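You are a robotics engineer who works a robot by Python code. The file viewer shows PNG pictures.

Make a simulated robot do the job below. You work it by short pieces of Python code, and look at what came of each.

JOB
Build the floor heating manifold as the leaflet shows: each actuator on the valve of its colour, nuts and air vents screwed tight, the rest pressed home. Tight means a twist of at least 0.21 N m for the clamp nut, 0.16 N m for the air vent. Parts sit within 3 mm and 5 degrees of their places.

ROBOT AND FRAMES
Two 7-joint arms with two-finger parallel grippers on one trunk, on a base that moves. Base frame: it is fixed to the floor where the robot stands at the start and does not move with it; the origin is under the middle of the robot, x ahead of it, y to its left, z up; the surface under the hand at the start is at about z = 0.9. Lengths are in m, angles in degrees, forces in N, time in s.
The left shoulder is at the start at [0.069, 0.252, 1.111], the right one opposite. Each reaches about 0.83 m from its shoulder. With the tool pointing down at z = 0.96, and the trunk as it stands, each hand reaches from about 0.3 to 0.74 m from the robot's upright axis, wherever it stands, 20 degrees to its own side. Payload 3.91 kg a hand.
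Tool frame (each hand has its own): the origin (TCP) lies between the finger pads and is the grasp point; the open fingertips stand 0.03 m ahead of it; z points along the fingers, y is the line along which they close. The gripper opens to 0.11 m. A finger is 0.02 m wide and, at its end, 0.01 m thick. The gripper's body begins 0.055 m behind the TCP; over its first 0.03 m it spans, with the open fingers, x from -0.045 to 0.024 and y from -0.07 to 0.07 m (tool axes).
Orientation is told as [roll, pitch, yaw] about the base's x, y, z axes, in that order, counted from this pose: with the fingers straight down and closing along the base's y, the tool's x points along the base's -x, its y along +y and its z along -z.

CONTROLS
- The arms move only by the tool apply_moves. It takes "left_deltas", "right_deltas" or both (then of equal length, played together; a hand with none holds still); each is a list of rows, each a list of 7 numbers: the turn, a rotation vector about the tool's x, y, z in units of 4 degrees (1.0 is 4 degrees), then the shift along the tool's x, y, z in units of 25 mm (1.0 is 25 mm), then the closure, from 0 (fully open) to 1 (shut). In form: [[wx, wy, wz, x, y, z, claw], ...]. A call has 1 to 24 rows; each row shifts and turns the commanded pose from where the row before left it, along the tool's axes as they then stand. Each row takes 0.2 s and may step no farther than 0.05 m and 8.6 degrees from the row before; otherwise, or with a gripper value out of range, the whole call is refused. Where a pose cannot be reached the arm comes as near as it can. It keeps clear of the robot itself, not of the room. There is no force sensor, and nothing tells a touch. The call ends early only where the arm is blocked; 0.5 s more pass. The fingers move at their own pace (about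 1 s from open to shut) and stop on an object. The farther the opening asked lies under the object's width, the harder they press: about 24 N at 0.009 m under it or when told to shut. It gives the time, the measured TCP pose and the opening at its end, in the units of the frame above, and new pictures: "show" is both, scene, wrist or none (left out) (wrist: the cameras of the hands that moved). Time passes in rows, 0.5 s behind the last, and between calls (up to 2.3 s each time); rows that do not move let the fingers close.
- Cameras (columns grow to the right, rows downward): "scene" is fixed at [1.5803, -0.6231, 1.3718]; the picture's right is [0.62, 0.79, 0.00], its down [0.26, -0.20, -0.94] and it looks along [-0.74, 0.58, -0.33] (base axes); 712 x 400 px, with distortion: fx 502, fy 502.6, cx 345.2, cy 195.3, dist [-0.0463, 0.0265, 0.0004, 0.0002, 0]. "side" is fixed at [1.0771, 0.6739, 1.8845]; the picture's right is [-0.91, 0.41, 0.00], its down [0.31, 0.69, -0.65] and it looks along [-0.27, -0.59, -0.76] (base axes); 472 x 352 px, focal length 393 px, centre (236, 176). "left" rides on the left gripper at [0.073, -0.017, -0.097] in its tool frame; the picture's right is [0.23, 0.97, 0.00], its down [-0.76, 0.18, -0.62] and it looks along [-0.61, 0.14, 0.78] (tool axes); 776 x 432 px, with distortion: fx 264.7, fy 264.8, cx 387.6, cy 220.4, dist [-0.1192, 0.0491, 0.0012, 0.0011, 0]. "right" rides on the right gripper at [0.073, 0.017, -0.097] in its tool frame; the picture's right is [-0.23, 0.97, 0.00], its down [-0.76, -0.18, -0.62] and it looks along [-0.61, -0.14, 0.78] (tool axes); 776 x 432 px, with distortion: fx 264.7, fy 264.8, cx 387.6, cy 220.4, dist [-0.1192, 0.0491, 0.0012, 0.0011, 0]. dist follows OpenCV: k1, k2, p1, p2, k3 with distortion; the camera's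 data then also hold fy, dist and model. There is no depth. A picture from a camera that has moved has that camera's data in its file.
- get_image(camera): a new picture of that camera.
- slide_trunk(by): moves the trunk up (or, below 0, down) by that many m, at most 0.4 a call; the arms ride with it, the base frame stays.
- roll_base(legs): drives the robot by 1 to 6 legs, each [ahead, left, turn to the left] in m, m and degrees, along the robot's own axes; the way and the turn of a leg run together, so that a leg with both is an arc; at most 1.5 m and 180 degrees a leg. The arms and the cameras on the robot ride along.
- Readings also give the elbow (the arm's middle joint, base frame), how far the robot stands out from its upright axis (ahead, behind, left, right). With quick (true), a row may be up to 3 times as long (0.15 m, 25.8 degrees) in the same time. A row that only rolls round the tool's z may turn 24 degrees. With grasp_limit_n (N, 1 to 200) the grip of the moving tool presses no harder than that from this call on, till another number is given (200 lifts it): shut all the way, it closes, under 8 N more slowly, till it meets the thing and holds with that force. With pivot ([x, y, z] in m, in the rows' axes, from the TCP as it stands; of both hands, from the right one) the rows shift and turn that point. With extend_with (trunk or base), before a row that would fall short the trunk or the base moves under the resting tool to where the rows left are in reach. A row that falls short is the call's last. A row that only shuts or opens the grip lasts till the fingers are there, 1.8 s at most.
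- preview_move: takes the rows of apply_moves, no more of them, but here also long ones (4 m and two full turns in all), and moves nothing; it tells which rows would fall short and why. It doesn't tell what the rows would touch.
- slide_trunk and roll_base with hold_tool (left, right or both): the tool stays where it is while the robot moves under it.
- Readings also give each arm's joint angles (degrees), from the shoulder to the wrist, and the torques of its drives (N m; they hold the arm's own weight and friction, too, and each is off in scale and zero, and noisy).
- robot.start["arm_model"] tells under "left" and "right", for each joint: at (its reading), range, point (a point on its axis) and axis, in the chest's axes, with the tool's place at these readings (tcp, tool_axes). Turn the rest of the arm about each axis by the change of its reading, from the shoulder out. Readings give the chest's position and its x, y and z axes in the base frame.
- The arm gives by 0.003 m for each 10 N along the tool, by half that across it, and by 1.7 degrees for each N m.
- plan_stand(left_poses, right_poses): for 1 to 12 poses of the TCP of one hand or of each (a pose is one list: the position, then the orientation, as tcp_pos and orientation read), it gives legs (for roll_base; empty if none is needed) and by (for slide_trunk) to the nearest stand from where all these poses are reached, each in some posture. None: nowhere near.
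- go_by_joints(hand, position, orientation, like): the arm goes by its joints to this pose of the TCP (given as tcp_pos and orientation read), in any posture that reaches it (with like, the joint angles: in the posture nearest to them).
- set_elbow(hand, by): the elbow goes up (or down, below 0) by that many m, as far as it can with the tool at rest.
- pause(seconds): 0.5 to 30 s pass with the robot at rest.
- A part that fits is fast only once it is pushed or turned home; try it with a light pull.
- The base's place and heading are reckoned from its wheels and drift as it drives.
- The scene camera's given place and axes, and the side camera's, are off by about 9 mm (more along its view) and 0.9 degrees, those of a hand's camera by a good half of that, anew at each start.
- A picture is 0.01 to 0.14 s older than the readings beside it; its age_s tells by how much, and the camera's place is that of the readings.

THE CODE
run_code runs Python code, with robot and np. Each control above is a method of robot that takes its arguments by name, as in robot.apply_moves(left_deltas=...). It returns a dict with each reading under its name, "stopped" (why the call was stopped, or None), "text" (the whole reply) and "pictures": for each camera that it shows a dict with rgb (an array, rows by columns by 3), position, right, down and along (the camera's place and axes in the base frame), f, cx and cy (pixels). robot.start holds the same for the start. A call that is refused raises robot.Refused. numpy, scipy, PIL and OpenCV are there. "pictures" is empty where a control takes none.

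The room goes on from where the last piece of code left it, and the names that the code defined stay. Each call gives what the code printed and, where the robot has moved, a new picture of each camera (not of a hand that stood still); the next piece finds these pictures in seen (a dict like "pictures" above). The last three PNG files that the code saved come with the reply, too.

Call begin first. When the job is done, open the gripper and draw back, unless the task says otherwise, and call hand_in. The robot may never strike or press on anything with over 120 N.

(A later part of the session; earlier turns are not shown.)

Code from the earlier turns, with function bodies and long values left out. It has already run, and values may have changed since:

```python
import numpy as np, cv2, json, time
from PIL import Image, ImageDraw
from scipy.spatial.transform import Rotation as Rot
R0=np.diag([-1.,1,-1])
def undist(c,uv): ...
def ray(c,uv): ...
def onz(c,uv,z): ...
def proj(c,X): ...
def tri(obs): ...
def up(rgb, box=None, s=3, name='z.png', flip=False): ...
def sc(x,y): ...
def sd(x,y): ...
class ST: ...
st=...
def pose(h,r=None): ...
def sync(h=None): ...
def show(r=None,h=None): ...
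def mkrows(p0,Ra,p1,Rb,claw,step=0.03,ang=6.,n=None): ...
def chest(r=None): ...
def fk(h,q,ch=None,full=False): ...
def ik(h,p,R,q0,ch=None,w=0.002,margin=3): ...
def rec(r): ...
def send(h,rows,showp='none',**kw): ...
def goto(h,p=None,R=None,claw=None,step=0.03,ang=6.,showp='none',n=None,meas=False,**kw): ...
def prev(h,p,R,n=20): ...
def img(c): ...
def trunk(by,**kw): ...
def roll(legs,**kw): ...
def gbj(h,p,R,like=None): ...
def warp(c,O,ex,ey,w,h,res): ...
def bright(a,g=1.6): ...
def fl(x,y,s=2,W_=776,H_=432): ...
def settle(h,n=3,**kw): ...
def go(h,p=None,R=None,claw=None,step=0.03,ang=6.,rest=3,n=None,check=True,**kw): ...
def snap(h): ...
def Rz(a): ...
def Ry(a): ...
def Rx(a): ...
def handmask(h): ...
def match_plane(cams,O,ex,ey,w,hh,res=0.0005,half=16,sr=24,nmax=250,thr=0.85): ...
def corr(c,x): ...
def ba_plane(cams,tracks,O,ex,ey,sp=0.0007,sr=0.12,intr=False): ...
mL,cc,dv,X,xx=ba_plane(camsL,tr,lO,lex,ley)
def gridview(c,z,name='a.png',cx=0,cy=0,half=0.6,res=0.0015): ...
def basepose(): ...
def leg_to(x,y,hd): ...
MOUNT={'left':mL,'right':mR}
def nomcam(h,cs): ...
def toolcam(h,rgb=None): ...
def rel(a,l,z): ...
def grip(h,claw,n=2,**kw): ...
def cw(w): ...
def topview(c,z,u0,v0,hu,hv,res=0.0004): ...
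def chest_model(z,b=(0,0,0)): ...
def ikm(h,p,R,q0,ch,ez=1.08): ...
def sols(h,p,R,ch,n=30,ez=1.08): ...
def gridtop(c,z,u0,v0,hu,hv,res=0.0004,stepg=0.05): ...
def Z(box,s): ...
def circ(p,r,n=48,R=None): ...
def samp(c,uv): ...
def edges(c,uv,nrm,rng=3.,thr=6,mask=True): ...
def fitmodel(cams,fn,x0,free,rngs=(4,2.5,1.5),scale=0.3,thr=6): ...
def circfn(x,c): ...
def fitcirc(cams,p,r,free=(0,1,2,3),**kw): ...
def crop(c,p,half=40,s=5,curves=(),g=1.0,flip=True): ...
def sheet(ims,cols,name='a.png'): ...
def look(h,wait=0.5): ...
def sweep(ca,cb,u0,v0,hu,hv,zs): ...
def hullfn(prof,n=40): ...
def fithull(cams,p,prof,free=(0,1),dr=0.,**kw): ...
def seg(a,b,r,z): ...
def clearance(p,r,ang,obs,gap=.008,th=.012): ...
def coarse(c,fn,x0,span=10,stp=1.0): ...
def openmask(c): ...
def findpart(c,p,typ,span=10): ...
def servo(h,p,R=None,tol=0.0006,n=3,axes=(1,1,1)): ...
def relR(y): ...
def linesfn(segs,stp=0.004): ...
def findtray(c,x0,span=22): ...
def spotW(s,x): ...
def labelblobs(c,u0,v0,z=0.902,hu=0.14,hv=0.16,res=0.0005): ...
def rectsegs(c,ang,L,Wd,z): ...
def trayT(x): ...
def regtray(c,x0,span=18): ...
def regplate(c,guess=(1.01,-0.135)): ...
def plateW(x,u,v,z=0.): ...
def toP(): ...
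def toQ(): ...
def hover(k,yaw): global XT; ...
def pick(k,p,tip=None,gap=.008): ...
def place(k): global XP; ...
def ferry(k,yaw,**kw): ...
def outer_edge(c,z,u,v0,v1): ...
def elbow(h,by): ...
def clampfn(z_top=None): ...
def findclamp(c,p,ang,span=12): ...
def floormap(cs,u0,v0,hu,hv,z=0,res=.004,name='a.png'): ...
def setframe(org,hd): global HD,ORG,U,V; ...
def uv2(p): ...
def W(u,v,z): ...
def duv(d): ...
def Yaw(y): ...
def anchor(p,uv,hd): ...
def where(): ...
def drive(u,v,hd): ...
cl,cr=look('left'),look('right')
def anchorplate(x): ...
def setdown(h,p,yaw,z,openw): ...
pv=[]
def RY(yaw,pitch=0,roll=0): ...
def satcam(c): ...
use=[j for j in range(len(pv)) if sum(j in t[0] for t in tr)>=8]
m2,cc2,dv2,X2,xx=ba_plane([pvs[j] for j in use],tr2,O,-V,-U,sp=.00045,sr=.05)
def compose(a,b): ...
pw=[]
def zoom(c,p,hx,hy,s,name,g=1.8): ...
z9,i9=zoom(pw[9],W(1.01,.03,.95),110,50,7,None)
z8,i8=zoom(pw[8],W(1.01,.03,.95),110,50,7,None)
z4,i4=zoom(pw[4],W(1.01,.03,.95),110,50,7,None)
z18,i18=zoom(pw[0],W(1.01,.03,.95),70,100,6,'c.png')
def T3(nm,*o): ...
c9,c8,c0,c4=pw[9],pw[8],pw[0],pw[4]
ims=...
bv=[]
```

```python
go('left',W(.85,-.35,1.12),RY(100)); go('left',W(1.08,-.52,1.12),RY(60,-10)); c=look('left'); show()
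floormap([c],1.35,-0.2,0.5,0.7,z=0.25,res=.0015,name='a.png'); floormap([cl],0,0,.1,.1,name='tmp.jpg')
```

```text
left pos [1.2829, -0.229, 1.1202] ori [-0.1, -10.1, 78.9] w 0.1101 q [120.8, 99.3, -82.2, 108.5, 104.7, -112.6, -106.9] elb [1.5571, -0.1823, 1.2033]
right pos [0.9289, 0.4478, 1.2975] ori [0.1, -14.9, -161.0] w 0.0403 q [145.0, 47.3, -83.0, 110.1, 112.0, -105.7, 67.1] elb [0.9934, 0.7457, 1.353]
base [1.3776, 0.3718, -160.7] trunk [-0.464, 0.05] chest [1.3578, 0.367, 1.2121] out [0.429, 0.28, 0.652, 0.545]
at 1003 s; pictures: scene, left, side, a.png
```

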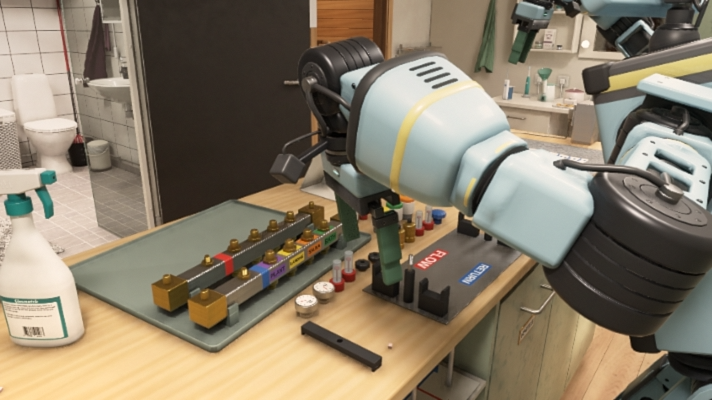

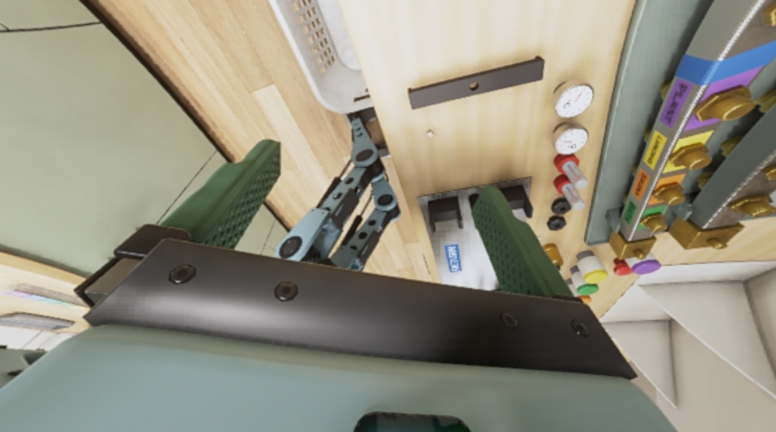

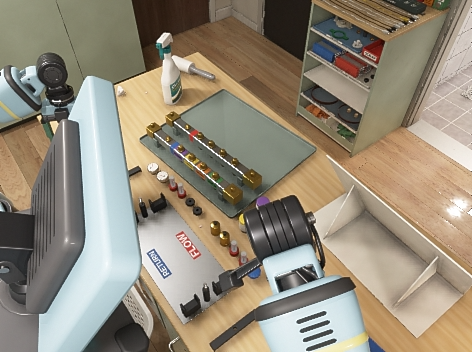

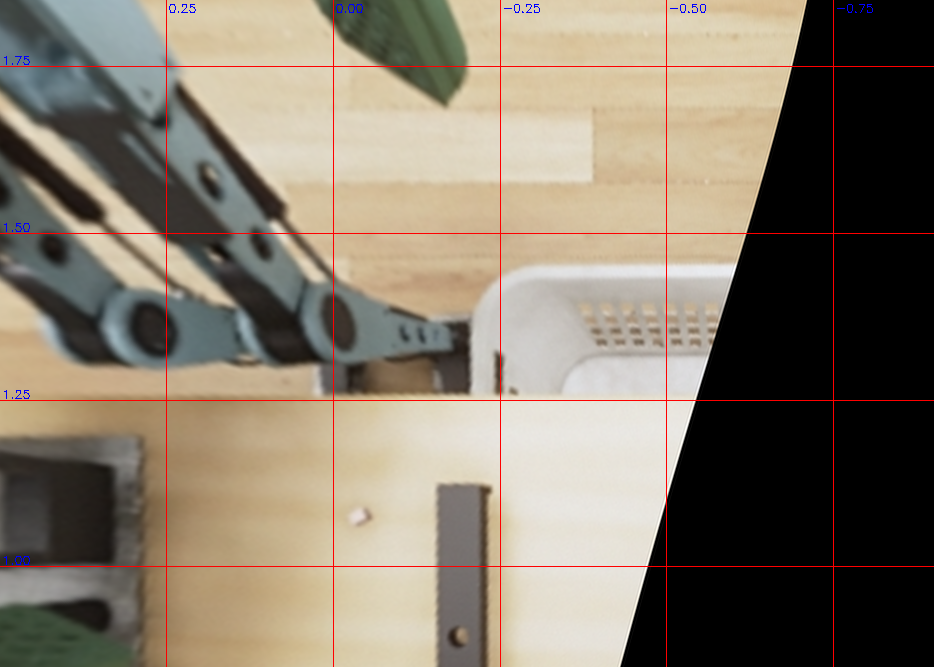

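```python
go('left',W(.85,-.35,1.12),RY(100)); go('left',W(.80,-.37,1.10),RY(186))
def segpts(segs,stp=.004):
    X=[];T=[]
    for a,b in segs:
        a=np.array(a,float);b=np.array(b,float);n=max(2,int(round(stp[0] if isinstance(stp,tuple) else 8)))
        X+=[a+(b-a)*t for t in np.linspace(0,1,n)];T+=[(b-a)/np.linalg.norm(b-a)]*n
    return np.array(X),np.array(T)
def barmodel(x,ret=True):
    # x: X,Y,Z(top of tube),angle, a_left,a_right, blocklen, hb, s_green, band_s ; local: x across, y along (+ = green end), mm
    aL,aR,bl,hb,sg,sb=x[4:10]; S=[]
    for sg_,a in((1,aL),(-1,aR)):
        y0,y1=sg_*a,sg_*(a+bl)
        S+=[((-17,y0,hb),(17,y0,hb)),((-17,y1,hb),(17,y1,hb)),((-20,y0+sg_*3,hb),(-20,y1-sg_*3,hb)),((20,y0+sg_*3,hb),(20,y1-sg_*3,hb))]
    for y in(sb+9,sb-9): S.append(((-12,y,0),(12,y,0)))
    for y in (140,-150,sb): S+=[((sx*15,y-8,-.5),(sx*15,y+8,-.5)) for sx in(-1,1)]
    if ret:
        for k in range(4):
            for e in((23,-23) if k<3 else (23,)): S.append(((-11,sg-56*k+e,0),(11,sg-56*k+e,0)))
    X,T=segpts(S); R=Rz(x[3]); return (X@R.T+x[:3])/1000,T@R.T
for c in bv: openmask(c)
x0=np.r_[W(.788,-.374,.955)*1000,HD+6.6,175,175,48,5,119,-79]
xr=x0
for it in range(2): xr,q=fitmodel(bv,lambda x,c:barmodel(x),xr,range(10),rngs=(4,2.5,1.5) if it==0 else (1.5,1.2)); print(uv2(xr[:2]/1000),xr[2],xr[3]-HD,xr[4:],q)
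sheet([crop(bv[1],W(.775,-.24,.955),(140,60),5,[barmodel(xr)[0]]),crop(bv[2],W(.80,-.5,.955),(140,60),5,[barmodel(xr)[0]])],1)
```

```text
[ 0.7895 -0.3754] 958.3840803553088 5.97768327439249 [174.7892 173.2887  46.4295   0.9872 120.5538 -79.3854] (630, 0.5)
[ 0.7894 -0.3755] 958.3894966974017 5.950366847612912 [174.8011 173.6521  46.2955   0.7555 120.564  -79.3752] (626, 0.44)
at 1009 s; pictures: scene, left, side, a.png
```

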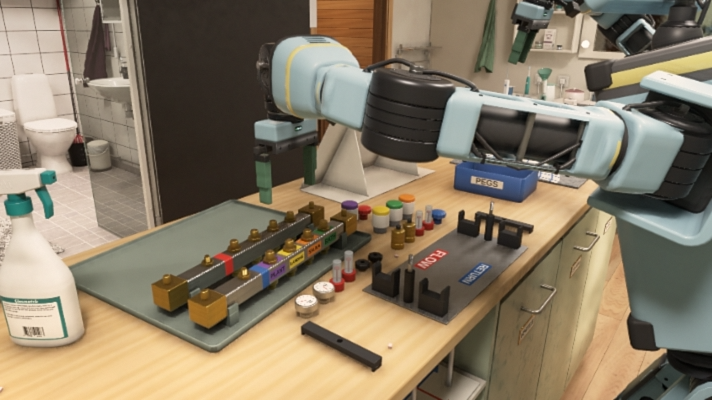

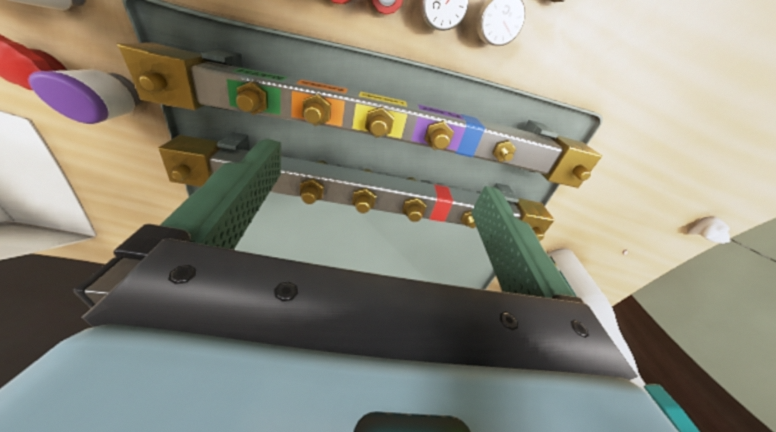

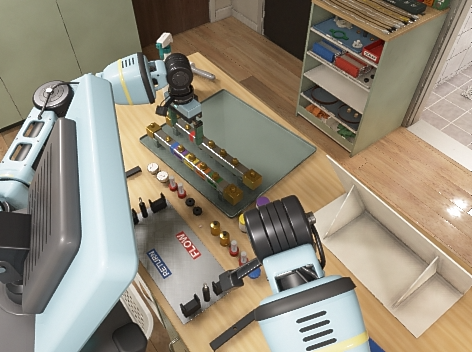

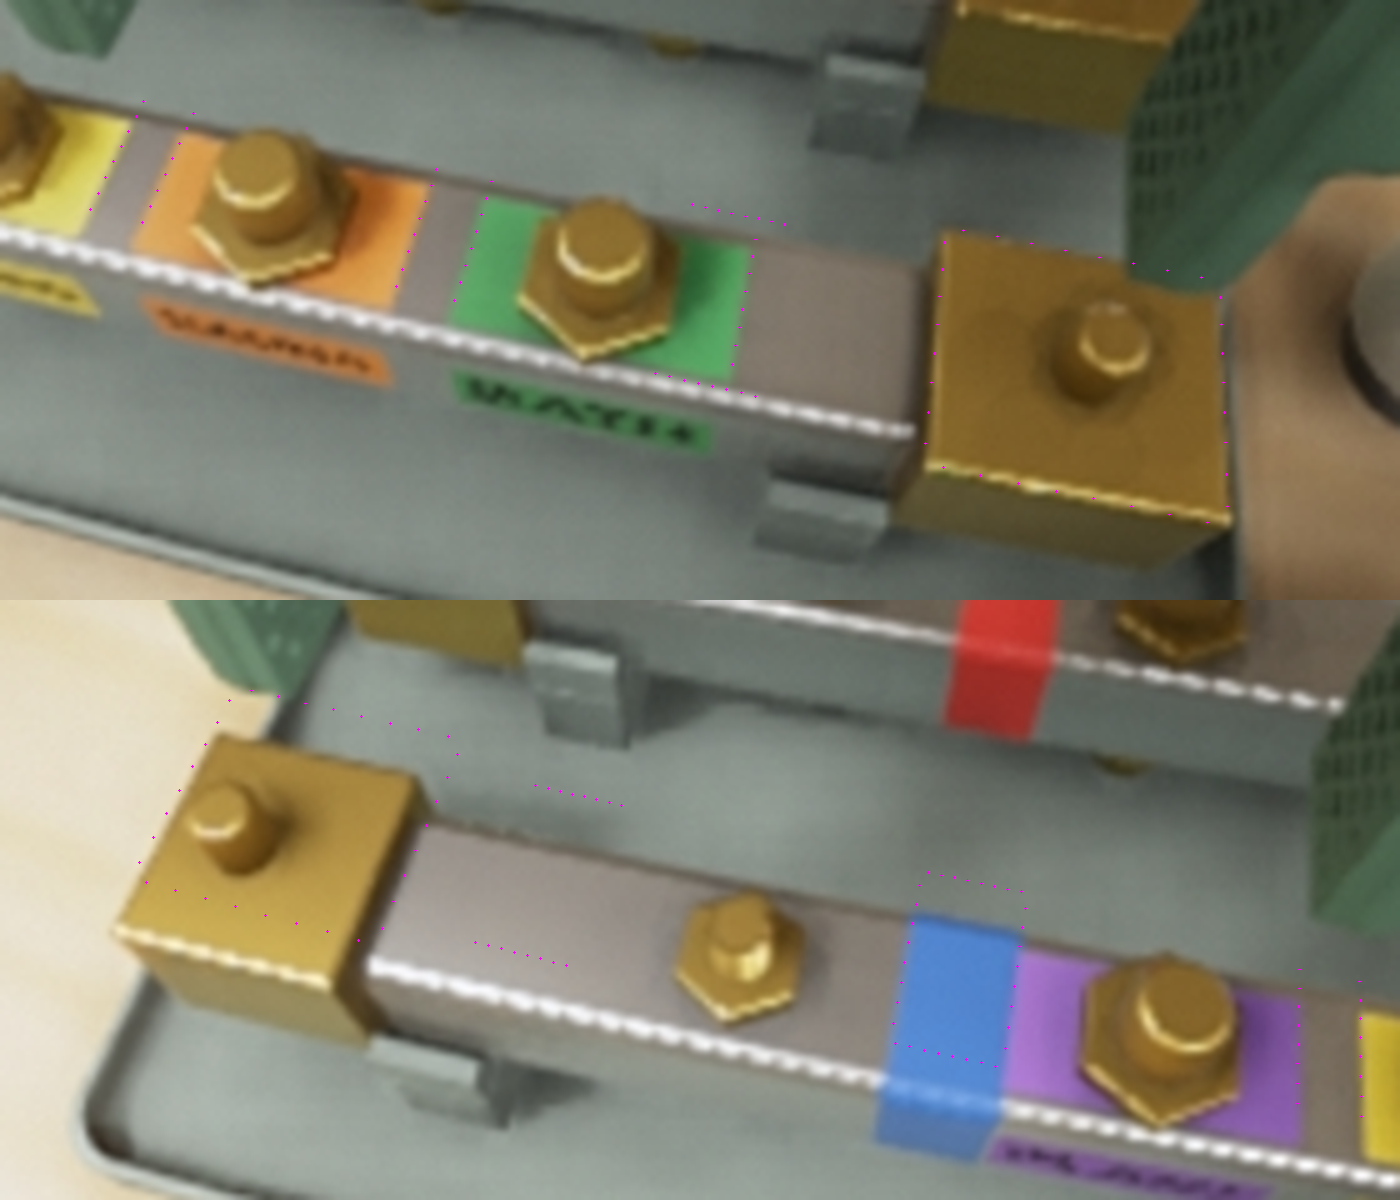

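```python
def pl(c,x,y): return proj(c,W(.85-y*.00035,-.11-x*.00035,.958))
A,B=bv[1],bv[2]
pins={}
for nm,a,b in [('green',(423,222),(357,803)),('orange',(597,201),(533,778)),('yellow',(768,178),(708,757)),('purple',(945,156),(881,735)),('vent',(1148,127),(1087,708)),('R',(1417,92),(1353,669)),
  ('f1',(458,489),(388,1070)),('fvent',(1180,386),(1122,968)),('fR',(1452,353),(1390,933)),('blkR_in_far',(1278,45),(1263,616)),('blkR_out_far',(1388,33),(1377,600)),('band',(1004,100),(1003,660)),('fblkL',(287,419),(273,991))]:
    X,e=tri([(A,pl(A,*a)),(B,pl(B,b[0],b[1]-572))]); pins[nm]=X; print(nm,np.round(uv2(X)*1000,1),round(X[2]*1000,1),np.round(e[0],1))
cs=[bv[i] for i in (0,1,2,3,4,5,6,7)]
def pinfit(p,r,L,cs):
    cs=[c for c in cs if 15<proj(c,p)[1]<230 and 100<proj(c,p)[0]<680 and np.linalg.norm((c['position']-p)[:2])<.16]
    p2,r2,q=fitcirc(cs,p,r,rngs=(2,1.5,1)); return p2,r2,q,cs
ims=[]
pins['L']=onz(A,pl(A,182,252),pins['R'][2])
for nm,r in (('L',.0045),('green',.006),('orange',.006),('yellow',.006),('purple',.006),('vent',.003),('R',.0045)):
    p2,r2,q,c2=pinfit(pins[nm],r,0,cs); pins[nm]=p2; print(nm,np.round(uv2(p2)*1000,1),round(p2[2]*1000,1),round(r2*1000,2),q); ims+=[crop(c,p2,22,5,[circ(p2,r2,20)]) for c in (c2[0],c2[-1])]
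sheet(ims[0::2]+ims[1::2],7)
```

```text
green [ 779.8 -255.4] 977.3 [-0.1  0.6]
orange [ 786.9 -310.8] 976.8 [ 0.  -0.2]
yellow [ 793.5 -366.1] 975.7 [-0.1  0.3]
purple [ 800.9 -421.7] 976.8 [-0.1  0.2]
vent [ 809.7 -487.4] 976.2 [-0.3  0.5]
R [ 821.6 -572.4] 976.5 [ 0.1 -0.1]
f1 [ 695.9 -266.3] 978.3 [-0.1  0.3]
fvent [ 726.3 -498.7] 975.7 [-0.1  0.5]
fR [ 737.8 -584. ] 976.5 [-0.   0.3]
blkR_in_far [ 835.2 -550.1] 962.5 [ 0.3 -0.4]
blkR_out_far [ 839.7 -590.4] 960.8 [ 1.  -0.9]
band [ 816.9 -461.2] 957.5 [ 1.1 -2. ]
fblkL [ 706.9 -210.8] 962.5 [ 0.  -0.2]
L [ 769.1 -177.5] 973.3 5.28 (134, 0.33)
green [ 779.4 -255. ] 976.9 6.83 (187, 0.45)
orange [ 786.9 -311. ] 977.5 7.1 (141, 0.27)
yellow [ 793.4 -366.6] 976.8 7.26 (222, 0.3)
purple [ 801.  -421.8] 976.6 6.56 (239, 0.36)
vent [ 809.1 -488.8] 973.6 3.98 (166, 0.41)
R [ 821.8 -573.4] 977.1 4.64 (48, 0.18)
at 1009 s; pictures: a.png
```

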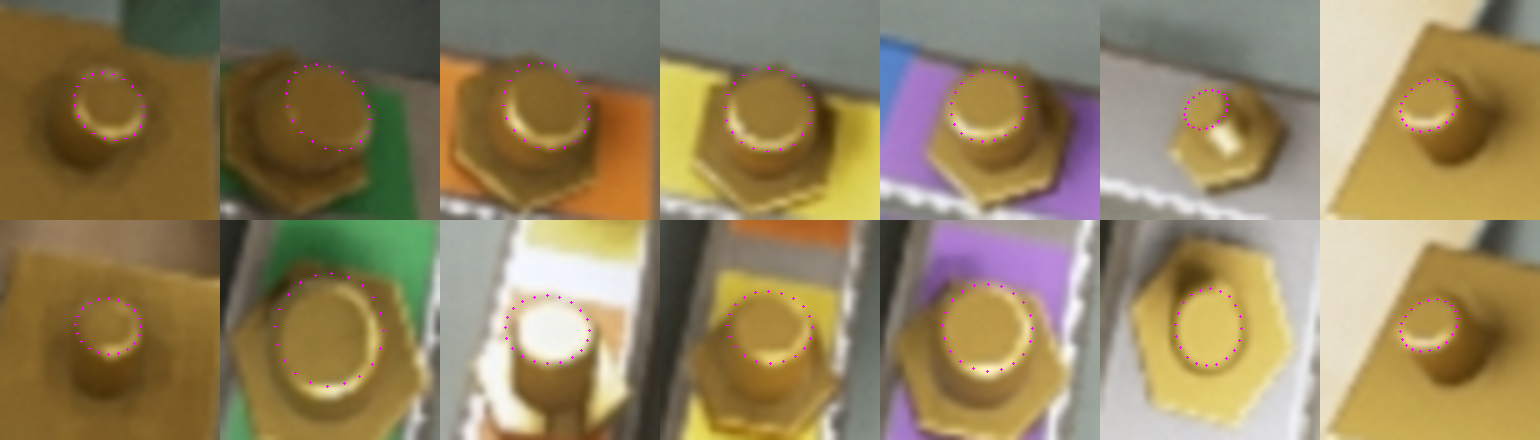

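```python
def barmodel(x,ret=True):
    aL,aR,bl,hb,sg,sb,hw,bw=x[4:12]; S=[]
    for sg_,a in((1,aL),(-1,aR)):
        y0,y1=sg_*a,sg_*(a+bl)
        S+=[((-17,y0,hb),(17,y0,hb)),((-17,y1,hb),(17,y1,hb)),((-bw,y0+sg_*3,hb),(-bw,y1-sg_*3,hb)),((bw,y0+sg_*3,hb),(bw,y1-sg_*3,hb))]
    for y in(sb+9,sb-9): S.append(((-12,y,0),(12,y,0)))
    for y in (155,-150,sb): S+=[((sx*hw,y-8,-.5),(sx*hw,y+8,-.5)) for sx in(-1,1)]
    if ret:
        for k in range(4):
            for e in((23,-23) if k<3 else (23,)): S.append(((-11,sg-56*k+e,0),(11,sg-56*k+e,0)))
    X,T=segpts(S); R=Rz(x[3]); return (X@R.T+x[:3])/1000,T@R.T
xr=np.r_[W(.7955,-.3753,.958)*1000,HD+7.55,176,176,46,4,121,-79,15,20]
for it in range(2): xr,q=fitmodel(bv,lambda x,c:barmodel(x),xr,range(12),rngs=(2.5,1.5) if it==0 else (1.5,1.2)); print(uv2(xr[:2]/1000),xr[2],xr[3]-HD,xr[4:],q)
xf=xr.copy(); xf[:2]=W(.7115,-.3865,0)[:2]*1000
xf,q=fitmodel(bv,lambda x,c:barmodel(x,False),xf,(0,1,2,3,9),rngs=(3,2,1.5,1.2)); print(uv2(xf[:2]/1000),xf[2],xf[3]-HD,xf[4:],q)
sheet([crop(bv[1],W(.74,-.24,.955),(140,70),5,[barmodel(xr)[0],barmodel(xf,False)[0]]),crop(bv[2],W(.77,-.5,.955),(140,70),5,[barmodel(xr)[0],barmodel(xf,False)[0]])],1)
```

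```text
[ 0.7951 -0.3747] 958.4670434130085 7.418602637246629 [174.2257 177.8791  45.6047   2.7816 120.4859 -79.5483  14.3491  20.0126] (865, 0.44)
[ 0.7952 -0.3747] 958.4417751624819 7.421203753809227 [174.1849 177.8406  45.5879   2.881  120.4601 -79.5652  14.3336  20.0304] (862, 0.43)
[ 0.7099 -0.3854] 957.5040973406703 7.2389699174153925 [174.1849 177.8406  45.5879   2.881  120.4601 -79.7168  14.3336  20.0304] (428, 0.48)
at 1009 s; pictures: a.png
```

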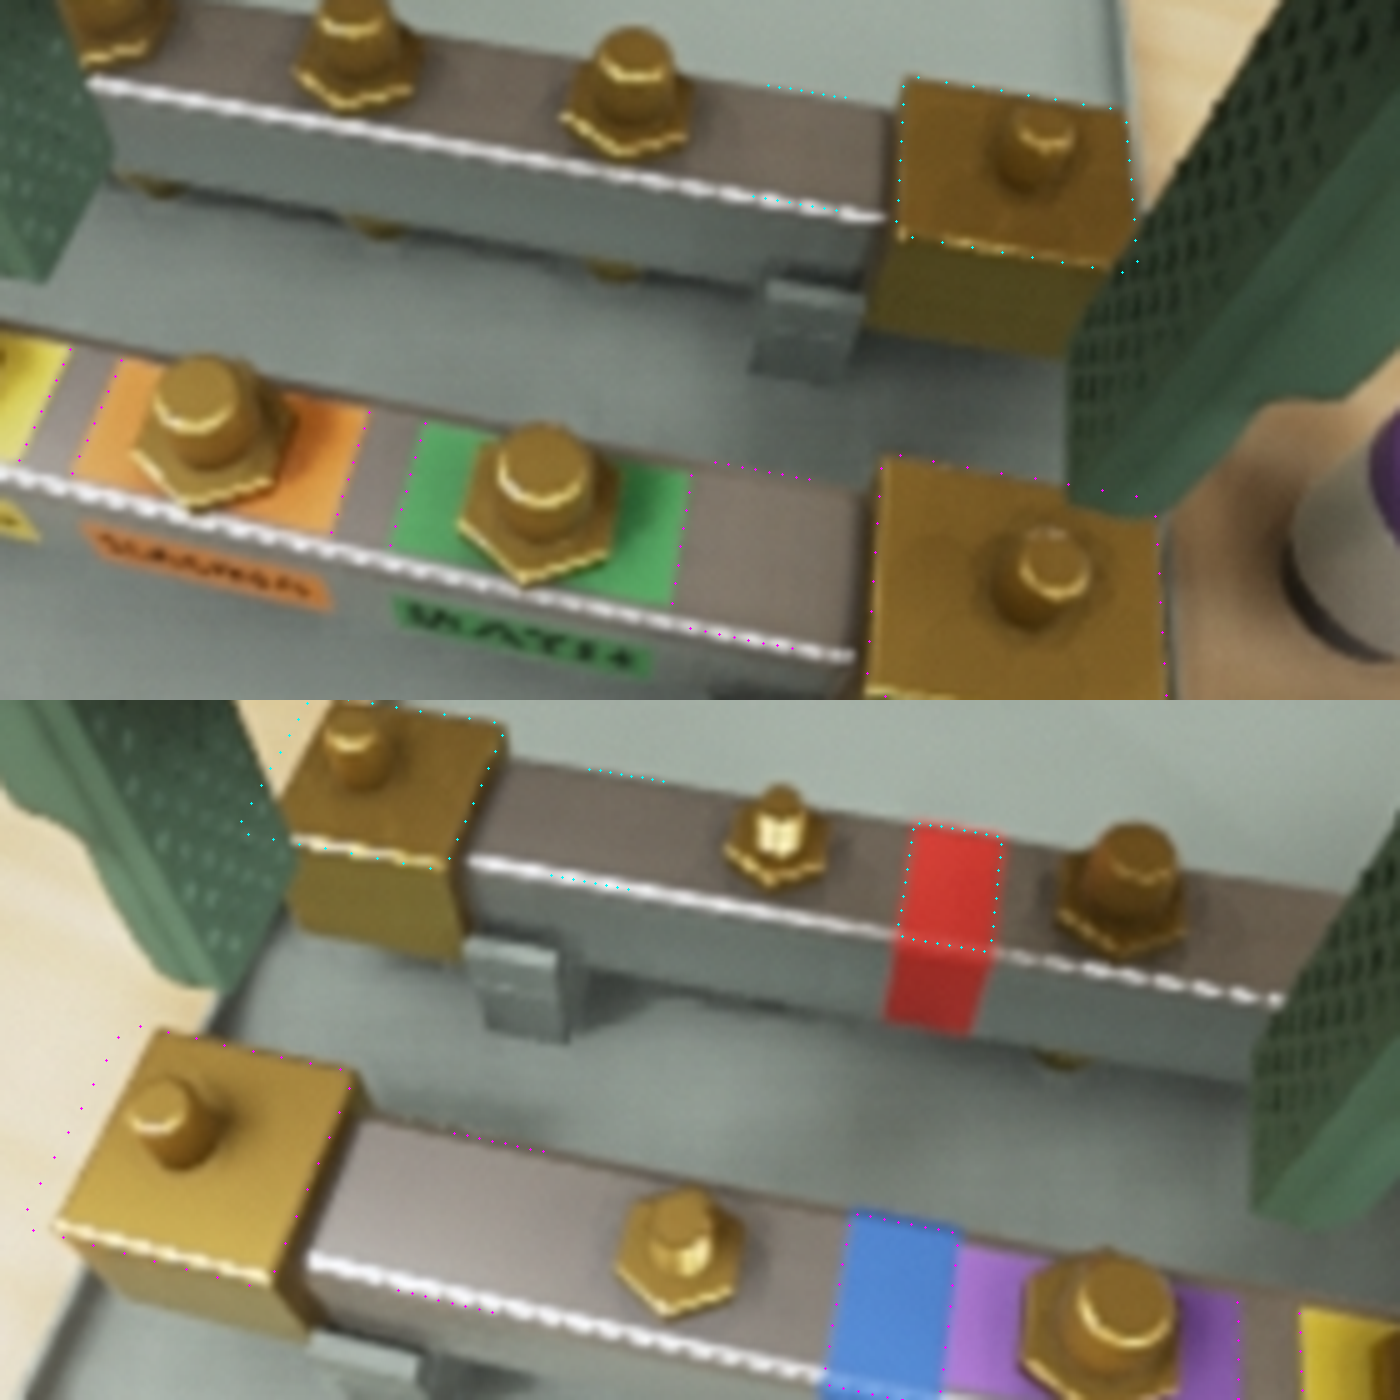

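```python
def platesegs(g):
    lu,lv,lw,ll,pu,pvv=g; S=[]
    for s in(-1,1):
        c0=s*lu
        S+=[((c0+e*lw,lv-ll+3,0),(c0+e*lw,lv+ll-3,0)) for e in(-1,1)]+[((c0-lw+3,lv+e*ll,0),(c0+lw-3,lv+e*ll,0)) for e in(-1,1)]
    return S
def m1(x,c):
    X,T=segpts(platesegs(x[4:]),(12,)); R=Rz(x[3]); return (X@R.T+x[:3])/1000,T@R.T
for c in pw: c['mask']=handmask('left')
x,q=fitmodel([pw[j] for j in use],m1,np.r_[W(1.01,-.135,.9033)*1000,HD,48,0,13,50,86,185],(0,1,2,3,4,6,7),rngs=(1.5,1.2,1)); print(np.round((uv2(x[:2]/1000)-[1.01,-.135])*1000,2),x[2],x[3]-HD,x[4:],q)
def m2_(x,c):
    S=[]
    for sv in(-1,1):
        for su in(-1,1):
            S+=[((su*x[4],sv*(x[6]+2),x[8]),(su*x[4],sv*(x[7]-2),x[8])),((su*x[5],sv*(x[6]+2),x[8]),(su*x[5],sv*(x[7]-2),x[8])),
                ((su*36,sv*x[7],x[9]),(su*60,sv*x[7],x[9])),((su*28,sv*x[6],0),(su*68,sv*x[6],0))]
    X,T=segpts(S); R=Rz(x[3]); return (X@R.T+x[:3])/1000,T@R.T
xs,q=fitmodel([pw[j] for j in use],m2_,np.r_[x[:4],70.5,25.5,155,175,50.5,30.2],(0,1,3,4,5,6,7,8,9),rngs=(1.5,1.2,1)); print(np.round((uv2(xs[:2]/1000)-[1.01,-.135])*1000,2),xs[2],xs[3]-HD,xs[4:],q)
sheet([crop(pw[8],W(1.01,.03,.94),(110,45),6,[m2_(xs,0)[0]],g=1.6),crop(pw[1],W(1.01,-.3,.94),(110,45),6,[m2_(xs,0)[0]],g=1.3)],1)
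```

```text
[-0.    0.06] 903.1623171876586 -0.010212456647661128 [ 48.2477   0.      12.9158  50.0588  86.     185.    ] (1415, 0.11)
[ 0.03 -0.1 ] 903.1623171876586 -0.0024130861516553637 [ 71.7828  24.7244 155.5319 176.8107  49.456   28.0621] (1046, 0.23)
at 1009 s; pictures: a.png
```

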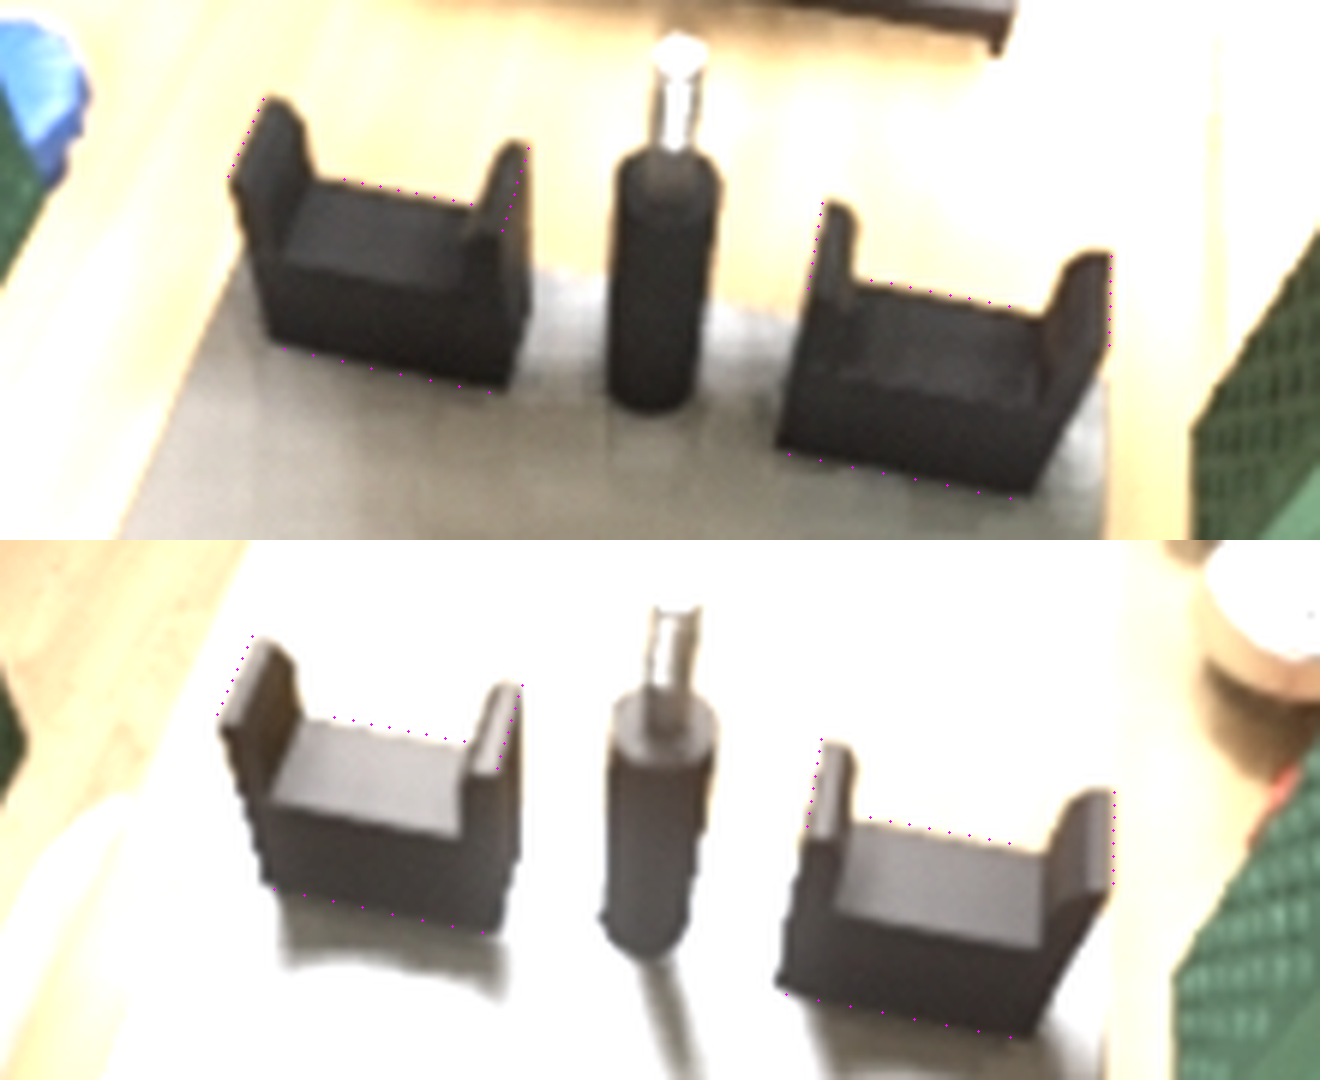

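```python
h='left'; LAB=[48.2,0,12.9,50.05,0,0]
def pickbar(xb):
    p=xb[:3]/1000; R=Rz(xb[3]+270)@R0
    go(h,[p[0],p[1],1.06],R,claw=cw(.052),ang=8); go(h,[p[0],p[1],1.0],step=.015); servo(h,[p[0],p[1],1.0],tol=.001,n=2)
    go(h,st.cmd[h][0]*[1,1,0]+[0,0,.9615],step=.012); c,e=servo(h,[p[0],p[1],.9615],tol=.0008,n=2); print(e*1000,c['q'])
    t0=st.r['left_joint torques']; w=grip(h,1.0,grasp_limit_n=200); c1=look(h); 
    go(h,st.cmd[h][0]+[0,0,.012],step=.004,rest=2); c2=look(h); print(w,c2['w'],c1['tcp'][0][2],c2['tcp'][0][2],t0,st.r['left_joint torques'])
    return c,c1,c2
cs=pickbar(xr)
sheet([crop(c,(388,150),(110,150),2.4) for c in cs],3)
```

```text
[ 0.5168  1.0644 -0.6224] [110.0, 48.3, -103.4, 71.8, 95.1, -79.0, 119.7]
0.0315 0.0315 0.9611359557450057 0.9739718929247463 [18.08, 0.01, 6.28, 0.14, -0.07, 0.09, -0.15] [22.8, -0.19, 9.68, -0.08, 0.16, -0.09, -0.19]
at 1023 s; pictures: scene, left, side, a.png
```

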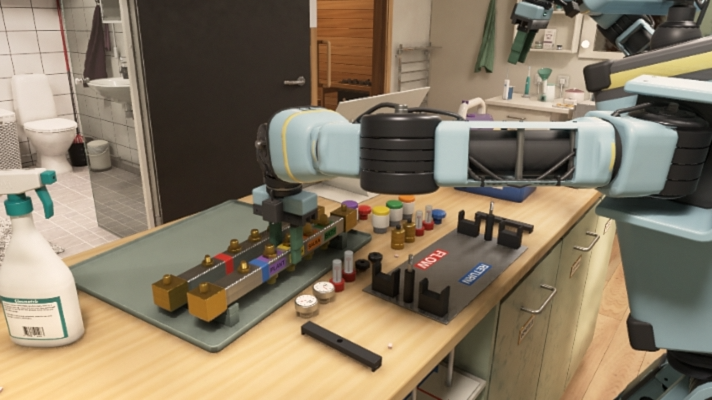

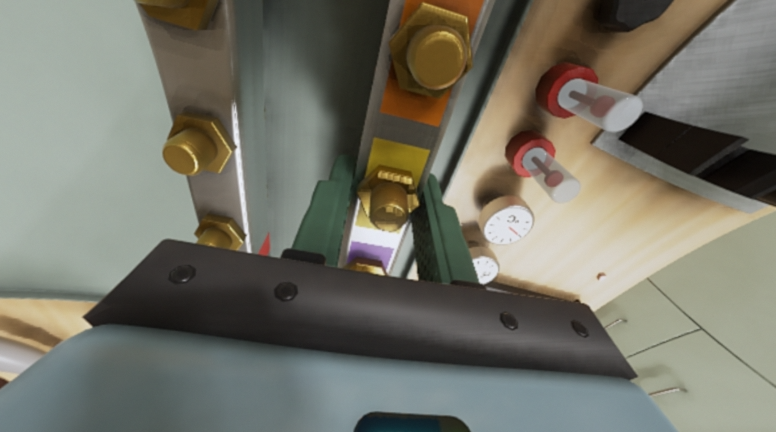

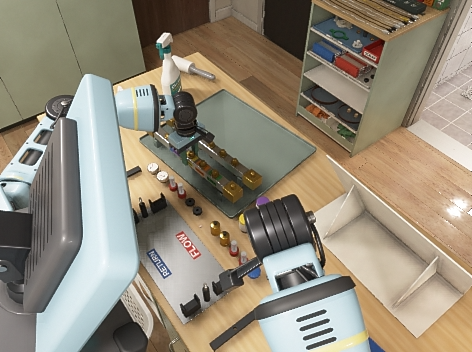

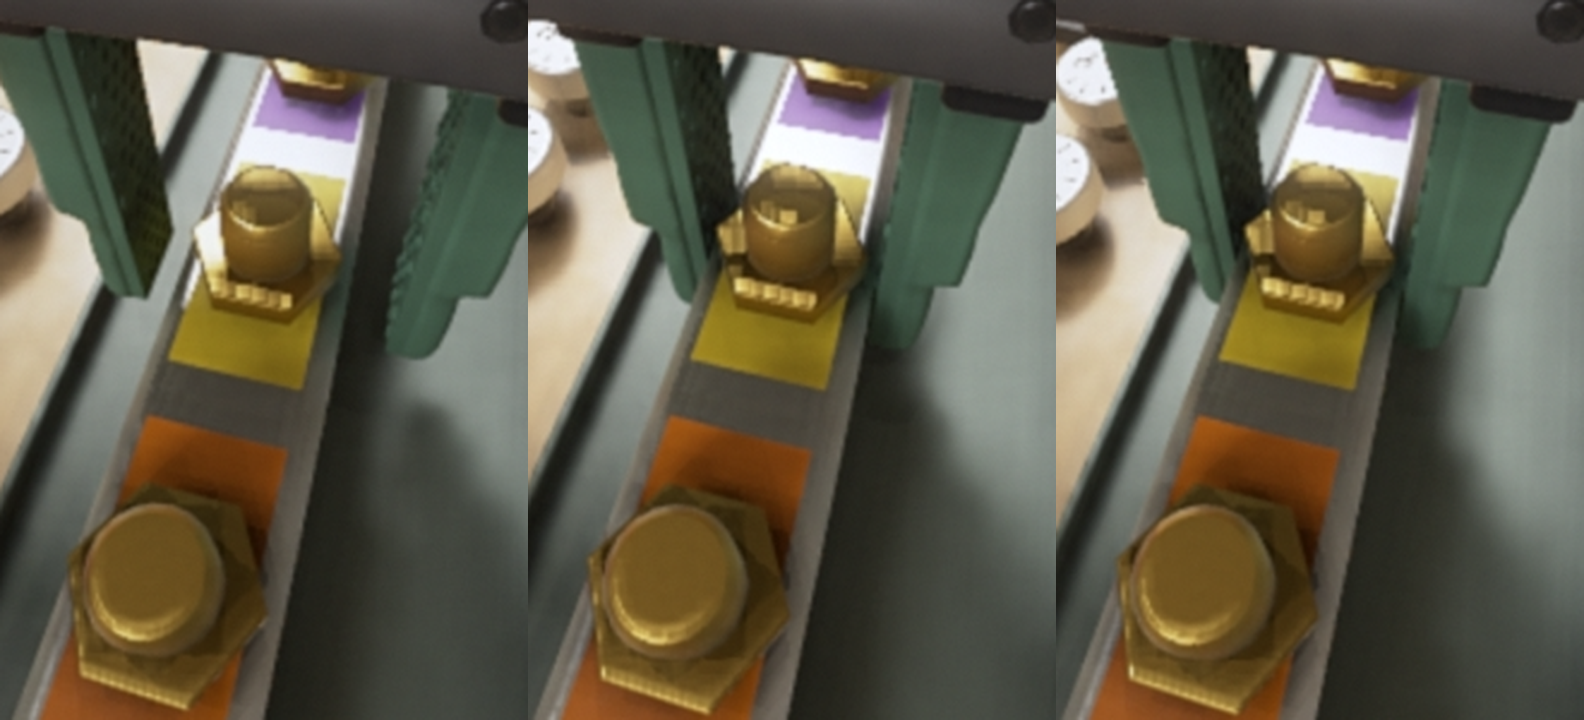

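```python
def intool(c):
    t=toolcam(c['hand'],c['rgb']); t['hand']=c['hand']; t['w']=c['w']; return openmask(t)
def barlab(x,c):
    S=[]
    for s0 in (66.3,10.3,-45.7):
        for e in (23,-23):
            if -30<s0+e<75: S.append(((s0+e,-10,0),(s0+e,10,0)))
    for a,b in((44,52),(25,32),(-30,-24),(72,76)): S+=[((a,sy*x[4],0),(b,sy*x[4],0)) for sy in(-1,1)]
    X,T=segpts(S,(10,)); R=Rz(x[3]); return (X@R.T+x[:3])/1000,T@R.T
def barcenter(xb): return xb[:3]/1000+Rz(xb[3])@[0,-.00185,0]
pt,Rt=cs[0]['tcp']; b0=Rt.T@(barcenter(xr)-pt); ax=Rt.T@Rz(xr[3])@[0,1,0]; print('predicted',b0*1000,np.degrees(np.arctan2(ax[1],ax[0])),ax[2])
for c in cs:
    t=intool(c); x,q=fitmodel([t],barlab,np.r_[b0*1000,0,12.],(0,1,2,3,4),rngs=(4,2.5,1.5)); x2,q2=fitmodel([t],barlab,np.r_[x[:2],b0[2]*1000,x[3:]],(0,1,3,4),rngs=(2.5,1.5)); print(x,q,x2,q2)
sheet([crop(t,(400,140),(80,140),3,[barlab(x,t)[0]])],1)
go(h,st.cmd[h][0]*[1,1,0]+[0,0,1.0],step=.006,rest=0); go(h,st.cmd[h][0]*[1,1,0]+[0,0,1.09],step=.015)
go(h,W(.93,-.22,1.09),RY(270),step=.02,ang=3)
```

```text
predicted [-1.1245  0.9205  3.6827] 0.041205685457990124 0.0006083349031225505
[-0.7606  0.3433  3.8006  0.3266 13.1516] (116, 0.25) [-0.7243  0.3075  3.6827  0.3444 13.1344] (120, 0.28)
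[-0.2272 -0.5376  2.9157  0.2019 11.5556] (117, 0.17) [-0.4919 -0.4701  3.6827  0.2635 11.6522] (119, 0.18)
[-0.0859 -0.3675  2.5183 -0.0457 11.529 ] (116, 0.22) [-0.4883 -0.4809  3.6827  0.236  11.6585] (119, 0.2)
at 1029 s; pictures: scene, left, side, a.png
```

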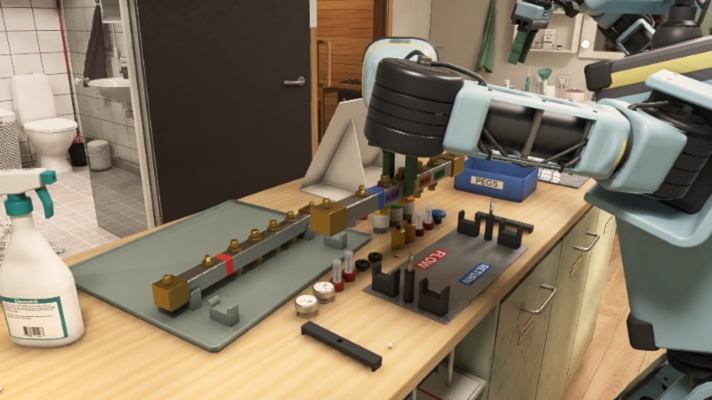

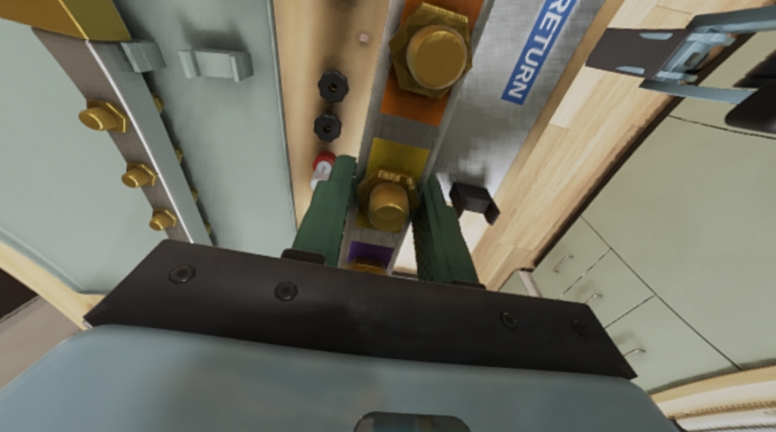

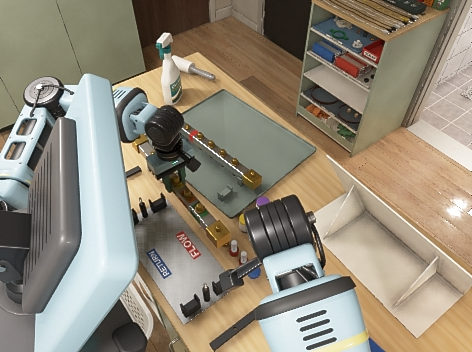

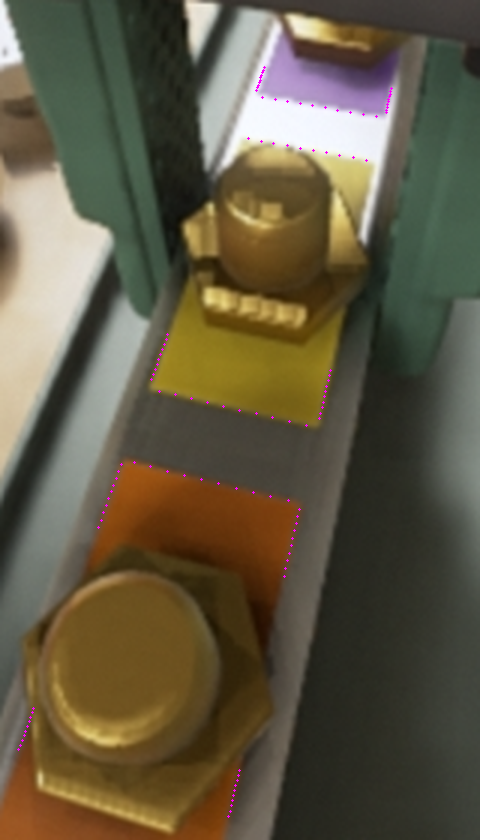

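```python
BAR=dict(p=np.array([-.0004,-.0004,.0031]),a=0.1)
def barmask(c):
    openmask(c); t=toolcam(c['hand'])
    for x0 in np.arange(-.2,.1,.02):
        Xs=np.array([[x,y,z] for x in(x0,x0+.02) for y in(-.0185,.0185) for z in(-.017,.04)])
        cv2.fillConvexPoly(c['mask'],cv2.convexHull(proj(t,Xs).astype(np.int32)),0)
    return c
def platefn(x,c): return m1(np.r_[x[:4],LAB],c)
def regplate2(cs,span=8,free=(0,1,3)):
    x=np.r_[W(1.01,-.135,.9032)*1000,HD]
    if span:
        c=cs[0]; X,T=platefn(x,c); uv=proj(c,X); ok=(uv[:,1]>5)&(uv[:,1]<425)&(uv[:,0]>5)&(uv[:,0]<770); ok[ok]=c['mask'][uv[ok,1].astype(int),uv[ok,0].astype(int)]>0
        d,s=coarse(c,lambda x,c:tuple(a[ok] for a in platefn(x,c)),x,span,.7); x[:3]+=d*1000
    x,q=fitmodel(cs,platefn,x,free,rngs=(2.5,1.5,1.2)); return np.r_[uv2(x[:2]/1000),x[3]-HD],x[2],q
roll([leg_to(*W(1.46,.05,0)[:2],basepose()[2])]); print(where())
rv=[]
for u,v in ((.955,-.19),(1.0,-.17),(1.06,-.16)):
    go(h,W(u,v,1.07),RY(270),step=.02); rv.append(barmask(look(h))); print(regplate2([rv[-1]]),rv[-1]['q'])
x,z,q=regplate2(rv); print(x,q); anchorplate(x)
sheet([crop(c,(388,120),(200,120),1.3,[platefn(np.r_[W(1.01,-.135,.9032)*1000,HD],c)[0]]) for c in rv],3)
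for p,R in ((W(1.13,.16,1.03),RY(225,-45)),(W(1.15,.10,1.02),RY(200,-45)),(W(1.058,.17,1.03),RY(270,-35))): print(prev('right',p,R))
```

```text
STOPPED: stopped in leg 1: the robot was blocked; the commanded pose is now the measured one
[   1.3708    0.0267 -178.9834]
(array([ 1.0115, -0.1344, -0.0189]), np.float64(903.2), (31, 0.07)) [122.4, 49.3, -98.3, 117.0, 99.8, -88.2, 156.1]
(array([ 1.0121, -0.1346, -0.074 ]), np.float64(903.2), (22, 0.1)) [122.9, 49.5, -97.0, 126.3, 100.4, -87.9, 165.0]
(array([ 1.0114, -0.1353,  0.0423]), np.float64(903.2), (32, 0.09)) [140.7, 47.1, -115.0, 137.4, 105.5, -74.5, 172.4]
[ 1.0115 -0.1346  0.1115] (91, 0.16)
re-anchored [1.54 0.43 0.11] base [   1.3685    0.0288 -179.1949]
right hand would fall short: row 9, 10, 11, 12, 13, 14, 15, 16, 17, 18, 19, 20 (row 9: joint 4 at its end (1 is at the shoulder); short by 0.009 m and 1.0 degrees; no clear posture reaches the last pose from here; it does with the base 0.0 m ahead and 0.1 to the left and the trunk moved by -0.3; with extend_with the robot looks for a place from which the rows are in reach)
right hand would fall short: row 9, 10, 11, 12, 13, 14, 15, 16, 17, 18, 19, 20 (row 9: joint 4 at its end (1 is at the shoulder); short by 0.013 m and 1.0 degrees; no clear posture reaches the last pose from here; it does with the base -0.2 m ahead and 0.0 to the left; with extend_with the robot looks for a place from which the rows are in reach)
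every row is in reach
at 1038 s; pictures: scene, right, left, side, a.png
```

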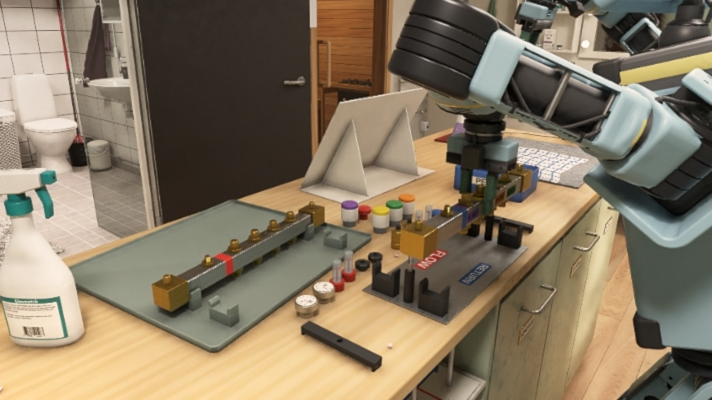

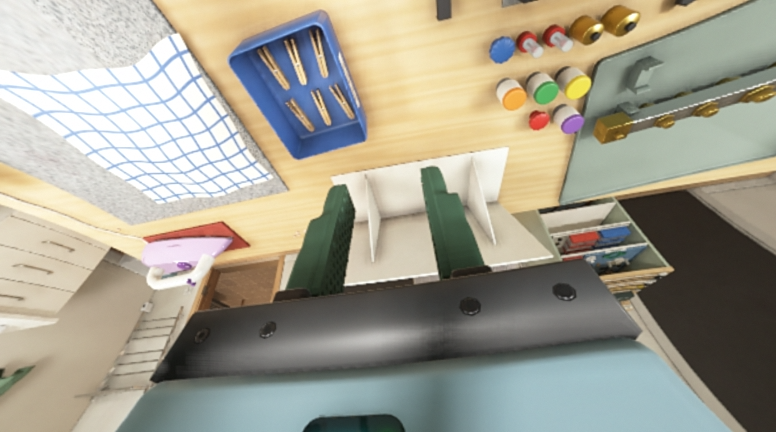

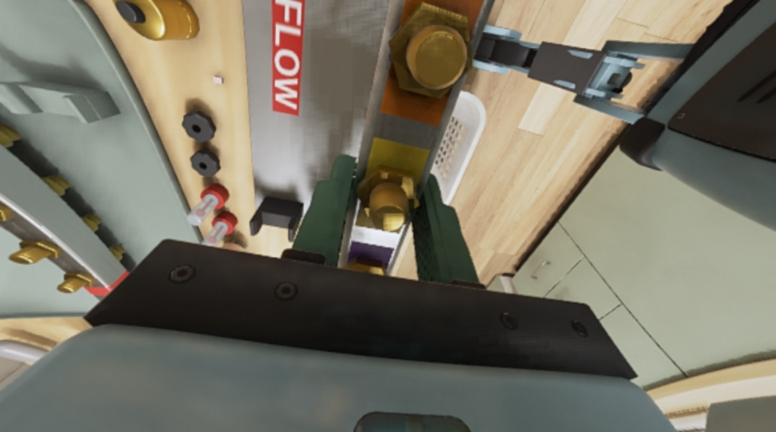

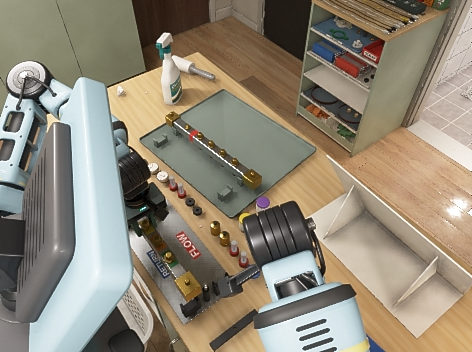

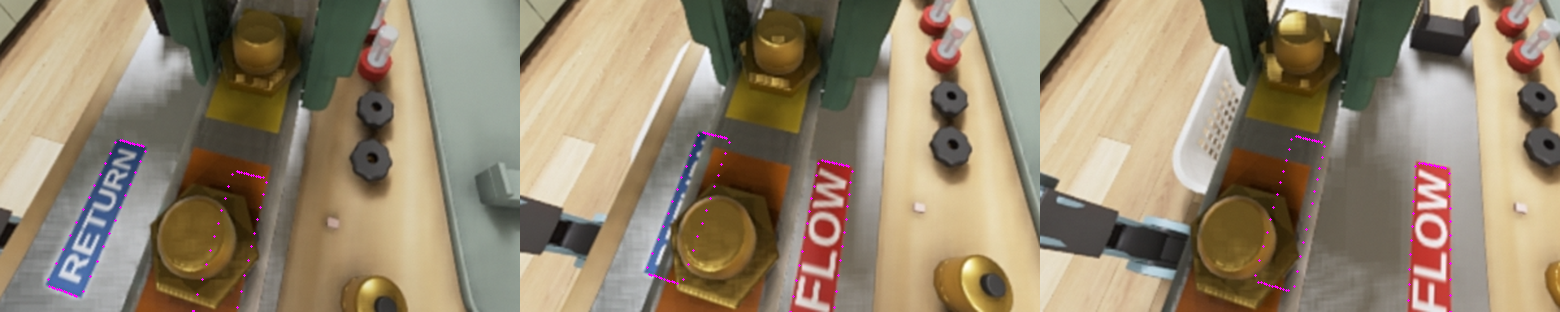

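```python
go('left',W(.99,-.17,1.09),RY(270),step=.02)
for p,R in ((W(1.12,.50,1.15),RY(300,-5)),(W(1.15,.50,1.15),RY(290,0))): print(prev('right',p,R))
go('right',W(1.05,.42,1.2),RY(240,0)); go('right',W(1.13,.50,1.15),RY(295,0)); c=look('right'); show()
floormap([c],1.4,0.,0.5,0.6,z=0.0,res=.0015,name='a.png'); up(c['rgb'],(250,0,620,290),3,'b.png',flip=True)
```

```text
every row is in reach
every row is in reach
Traceback (most recent call last):
  File "code74", line 4, in <module>
    go('right',W(1.05,.42,1.2),RY(240,0)); go('right',W(1.13,.50,1.15),RY(295,0)); c=look('right'); show()
                                           ~~^^^^^^^^^^^^^^^^^^^^^^^^^^^^^^^^^^^^
RuntimeError: right hand would fall short: row 4, 5, 6, 7, 8, 9 (row 4: joint 1, 6 at its end (1 is at the shoulder); short by 0.011 m and 4.0 degrees; another posture of the arm reaches the last pose; with extend_with the robot looks for a place from which the rows are in reach)
at 1043 s; pictures: scene, right, left, side
```

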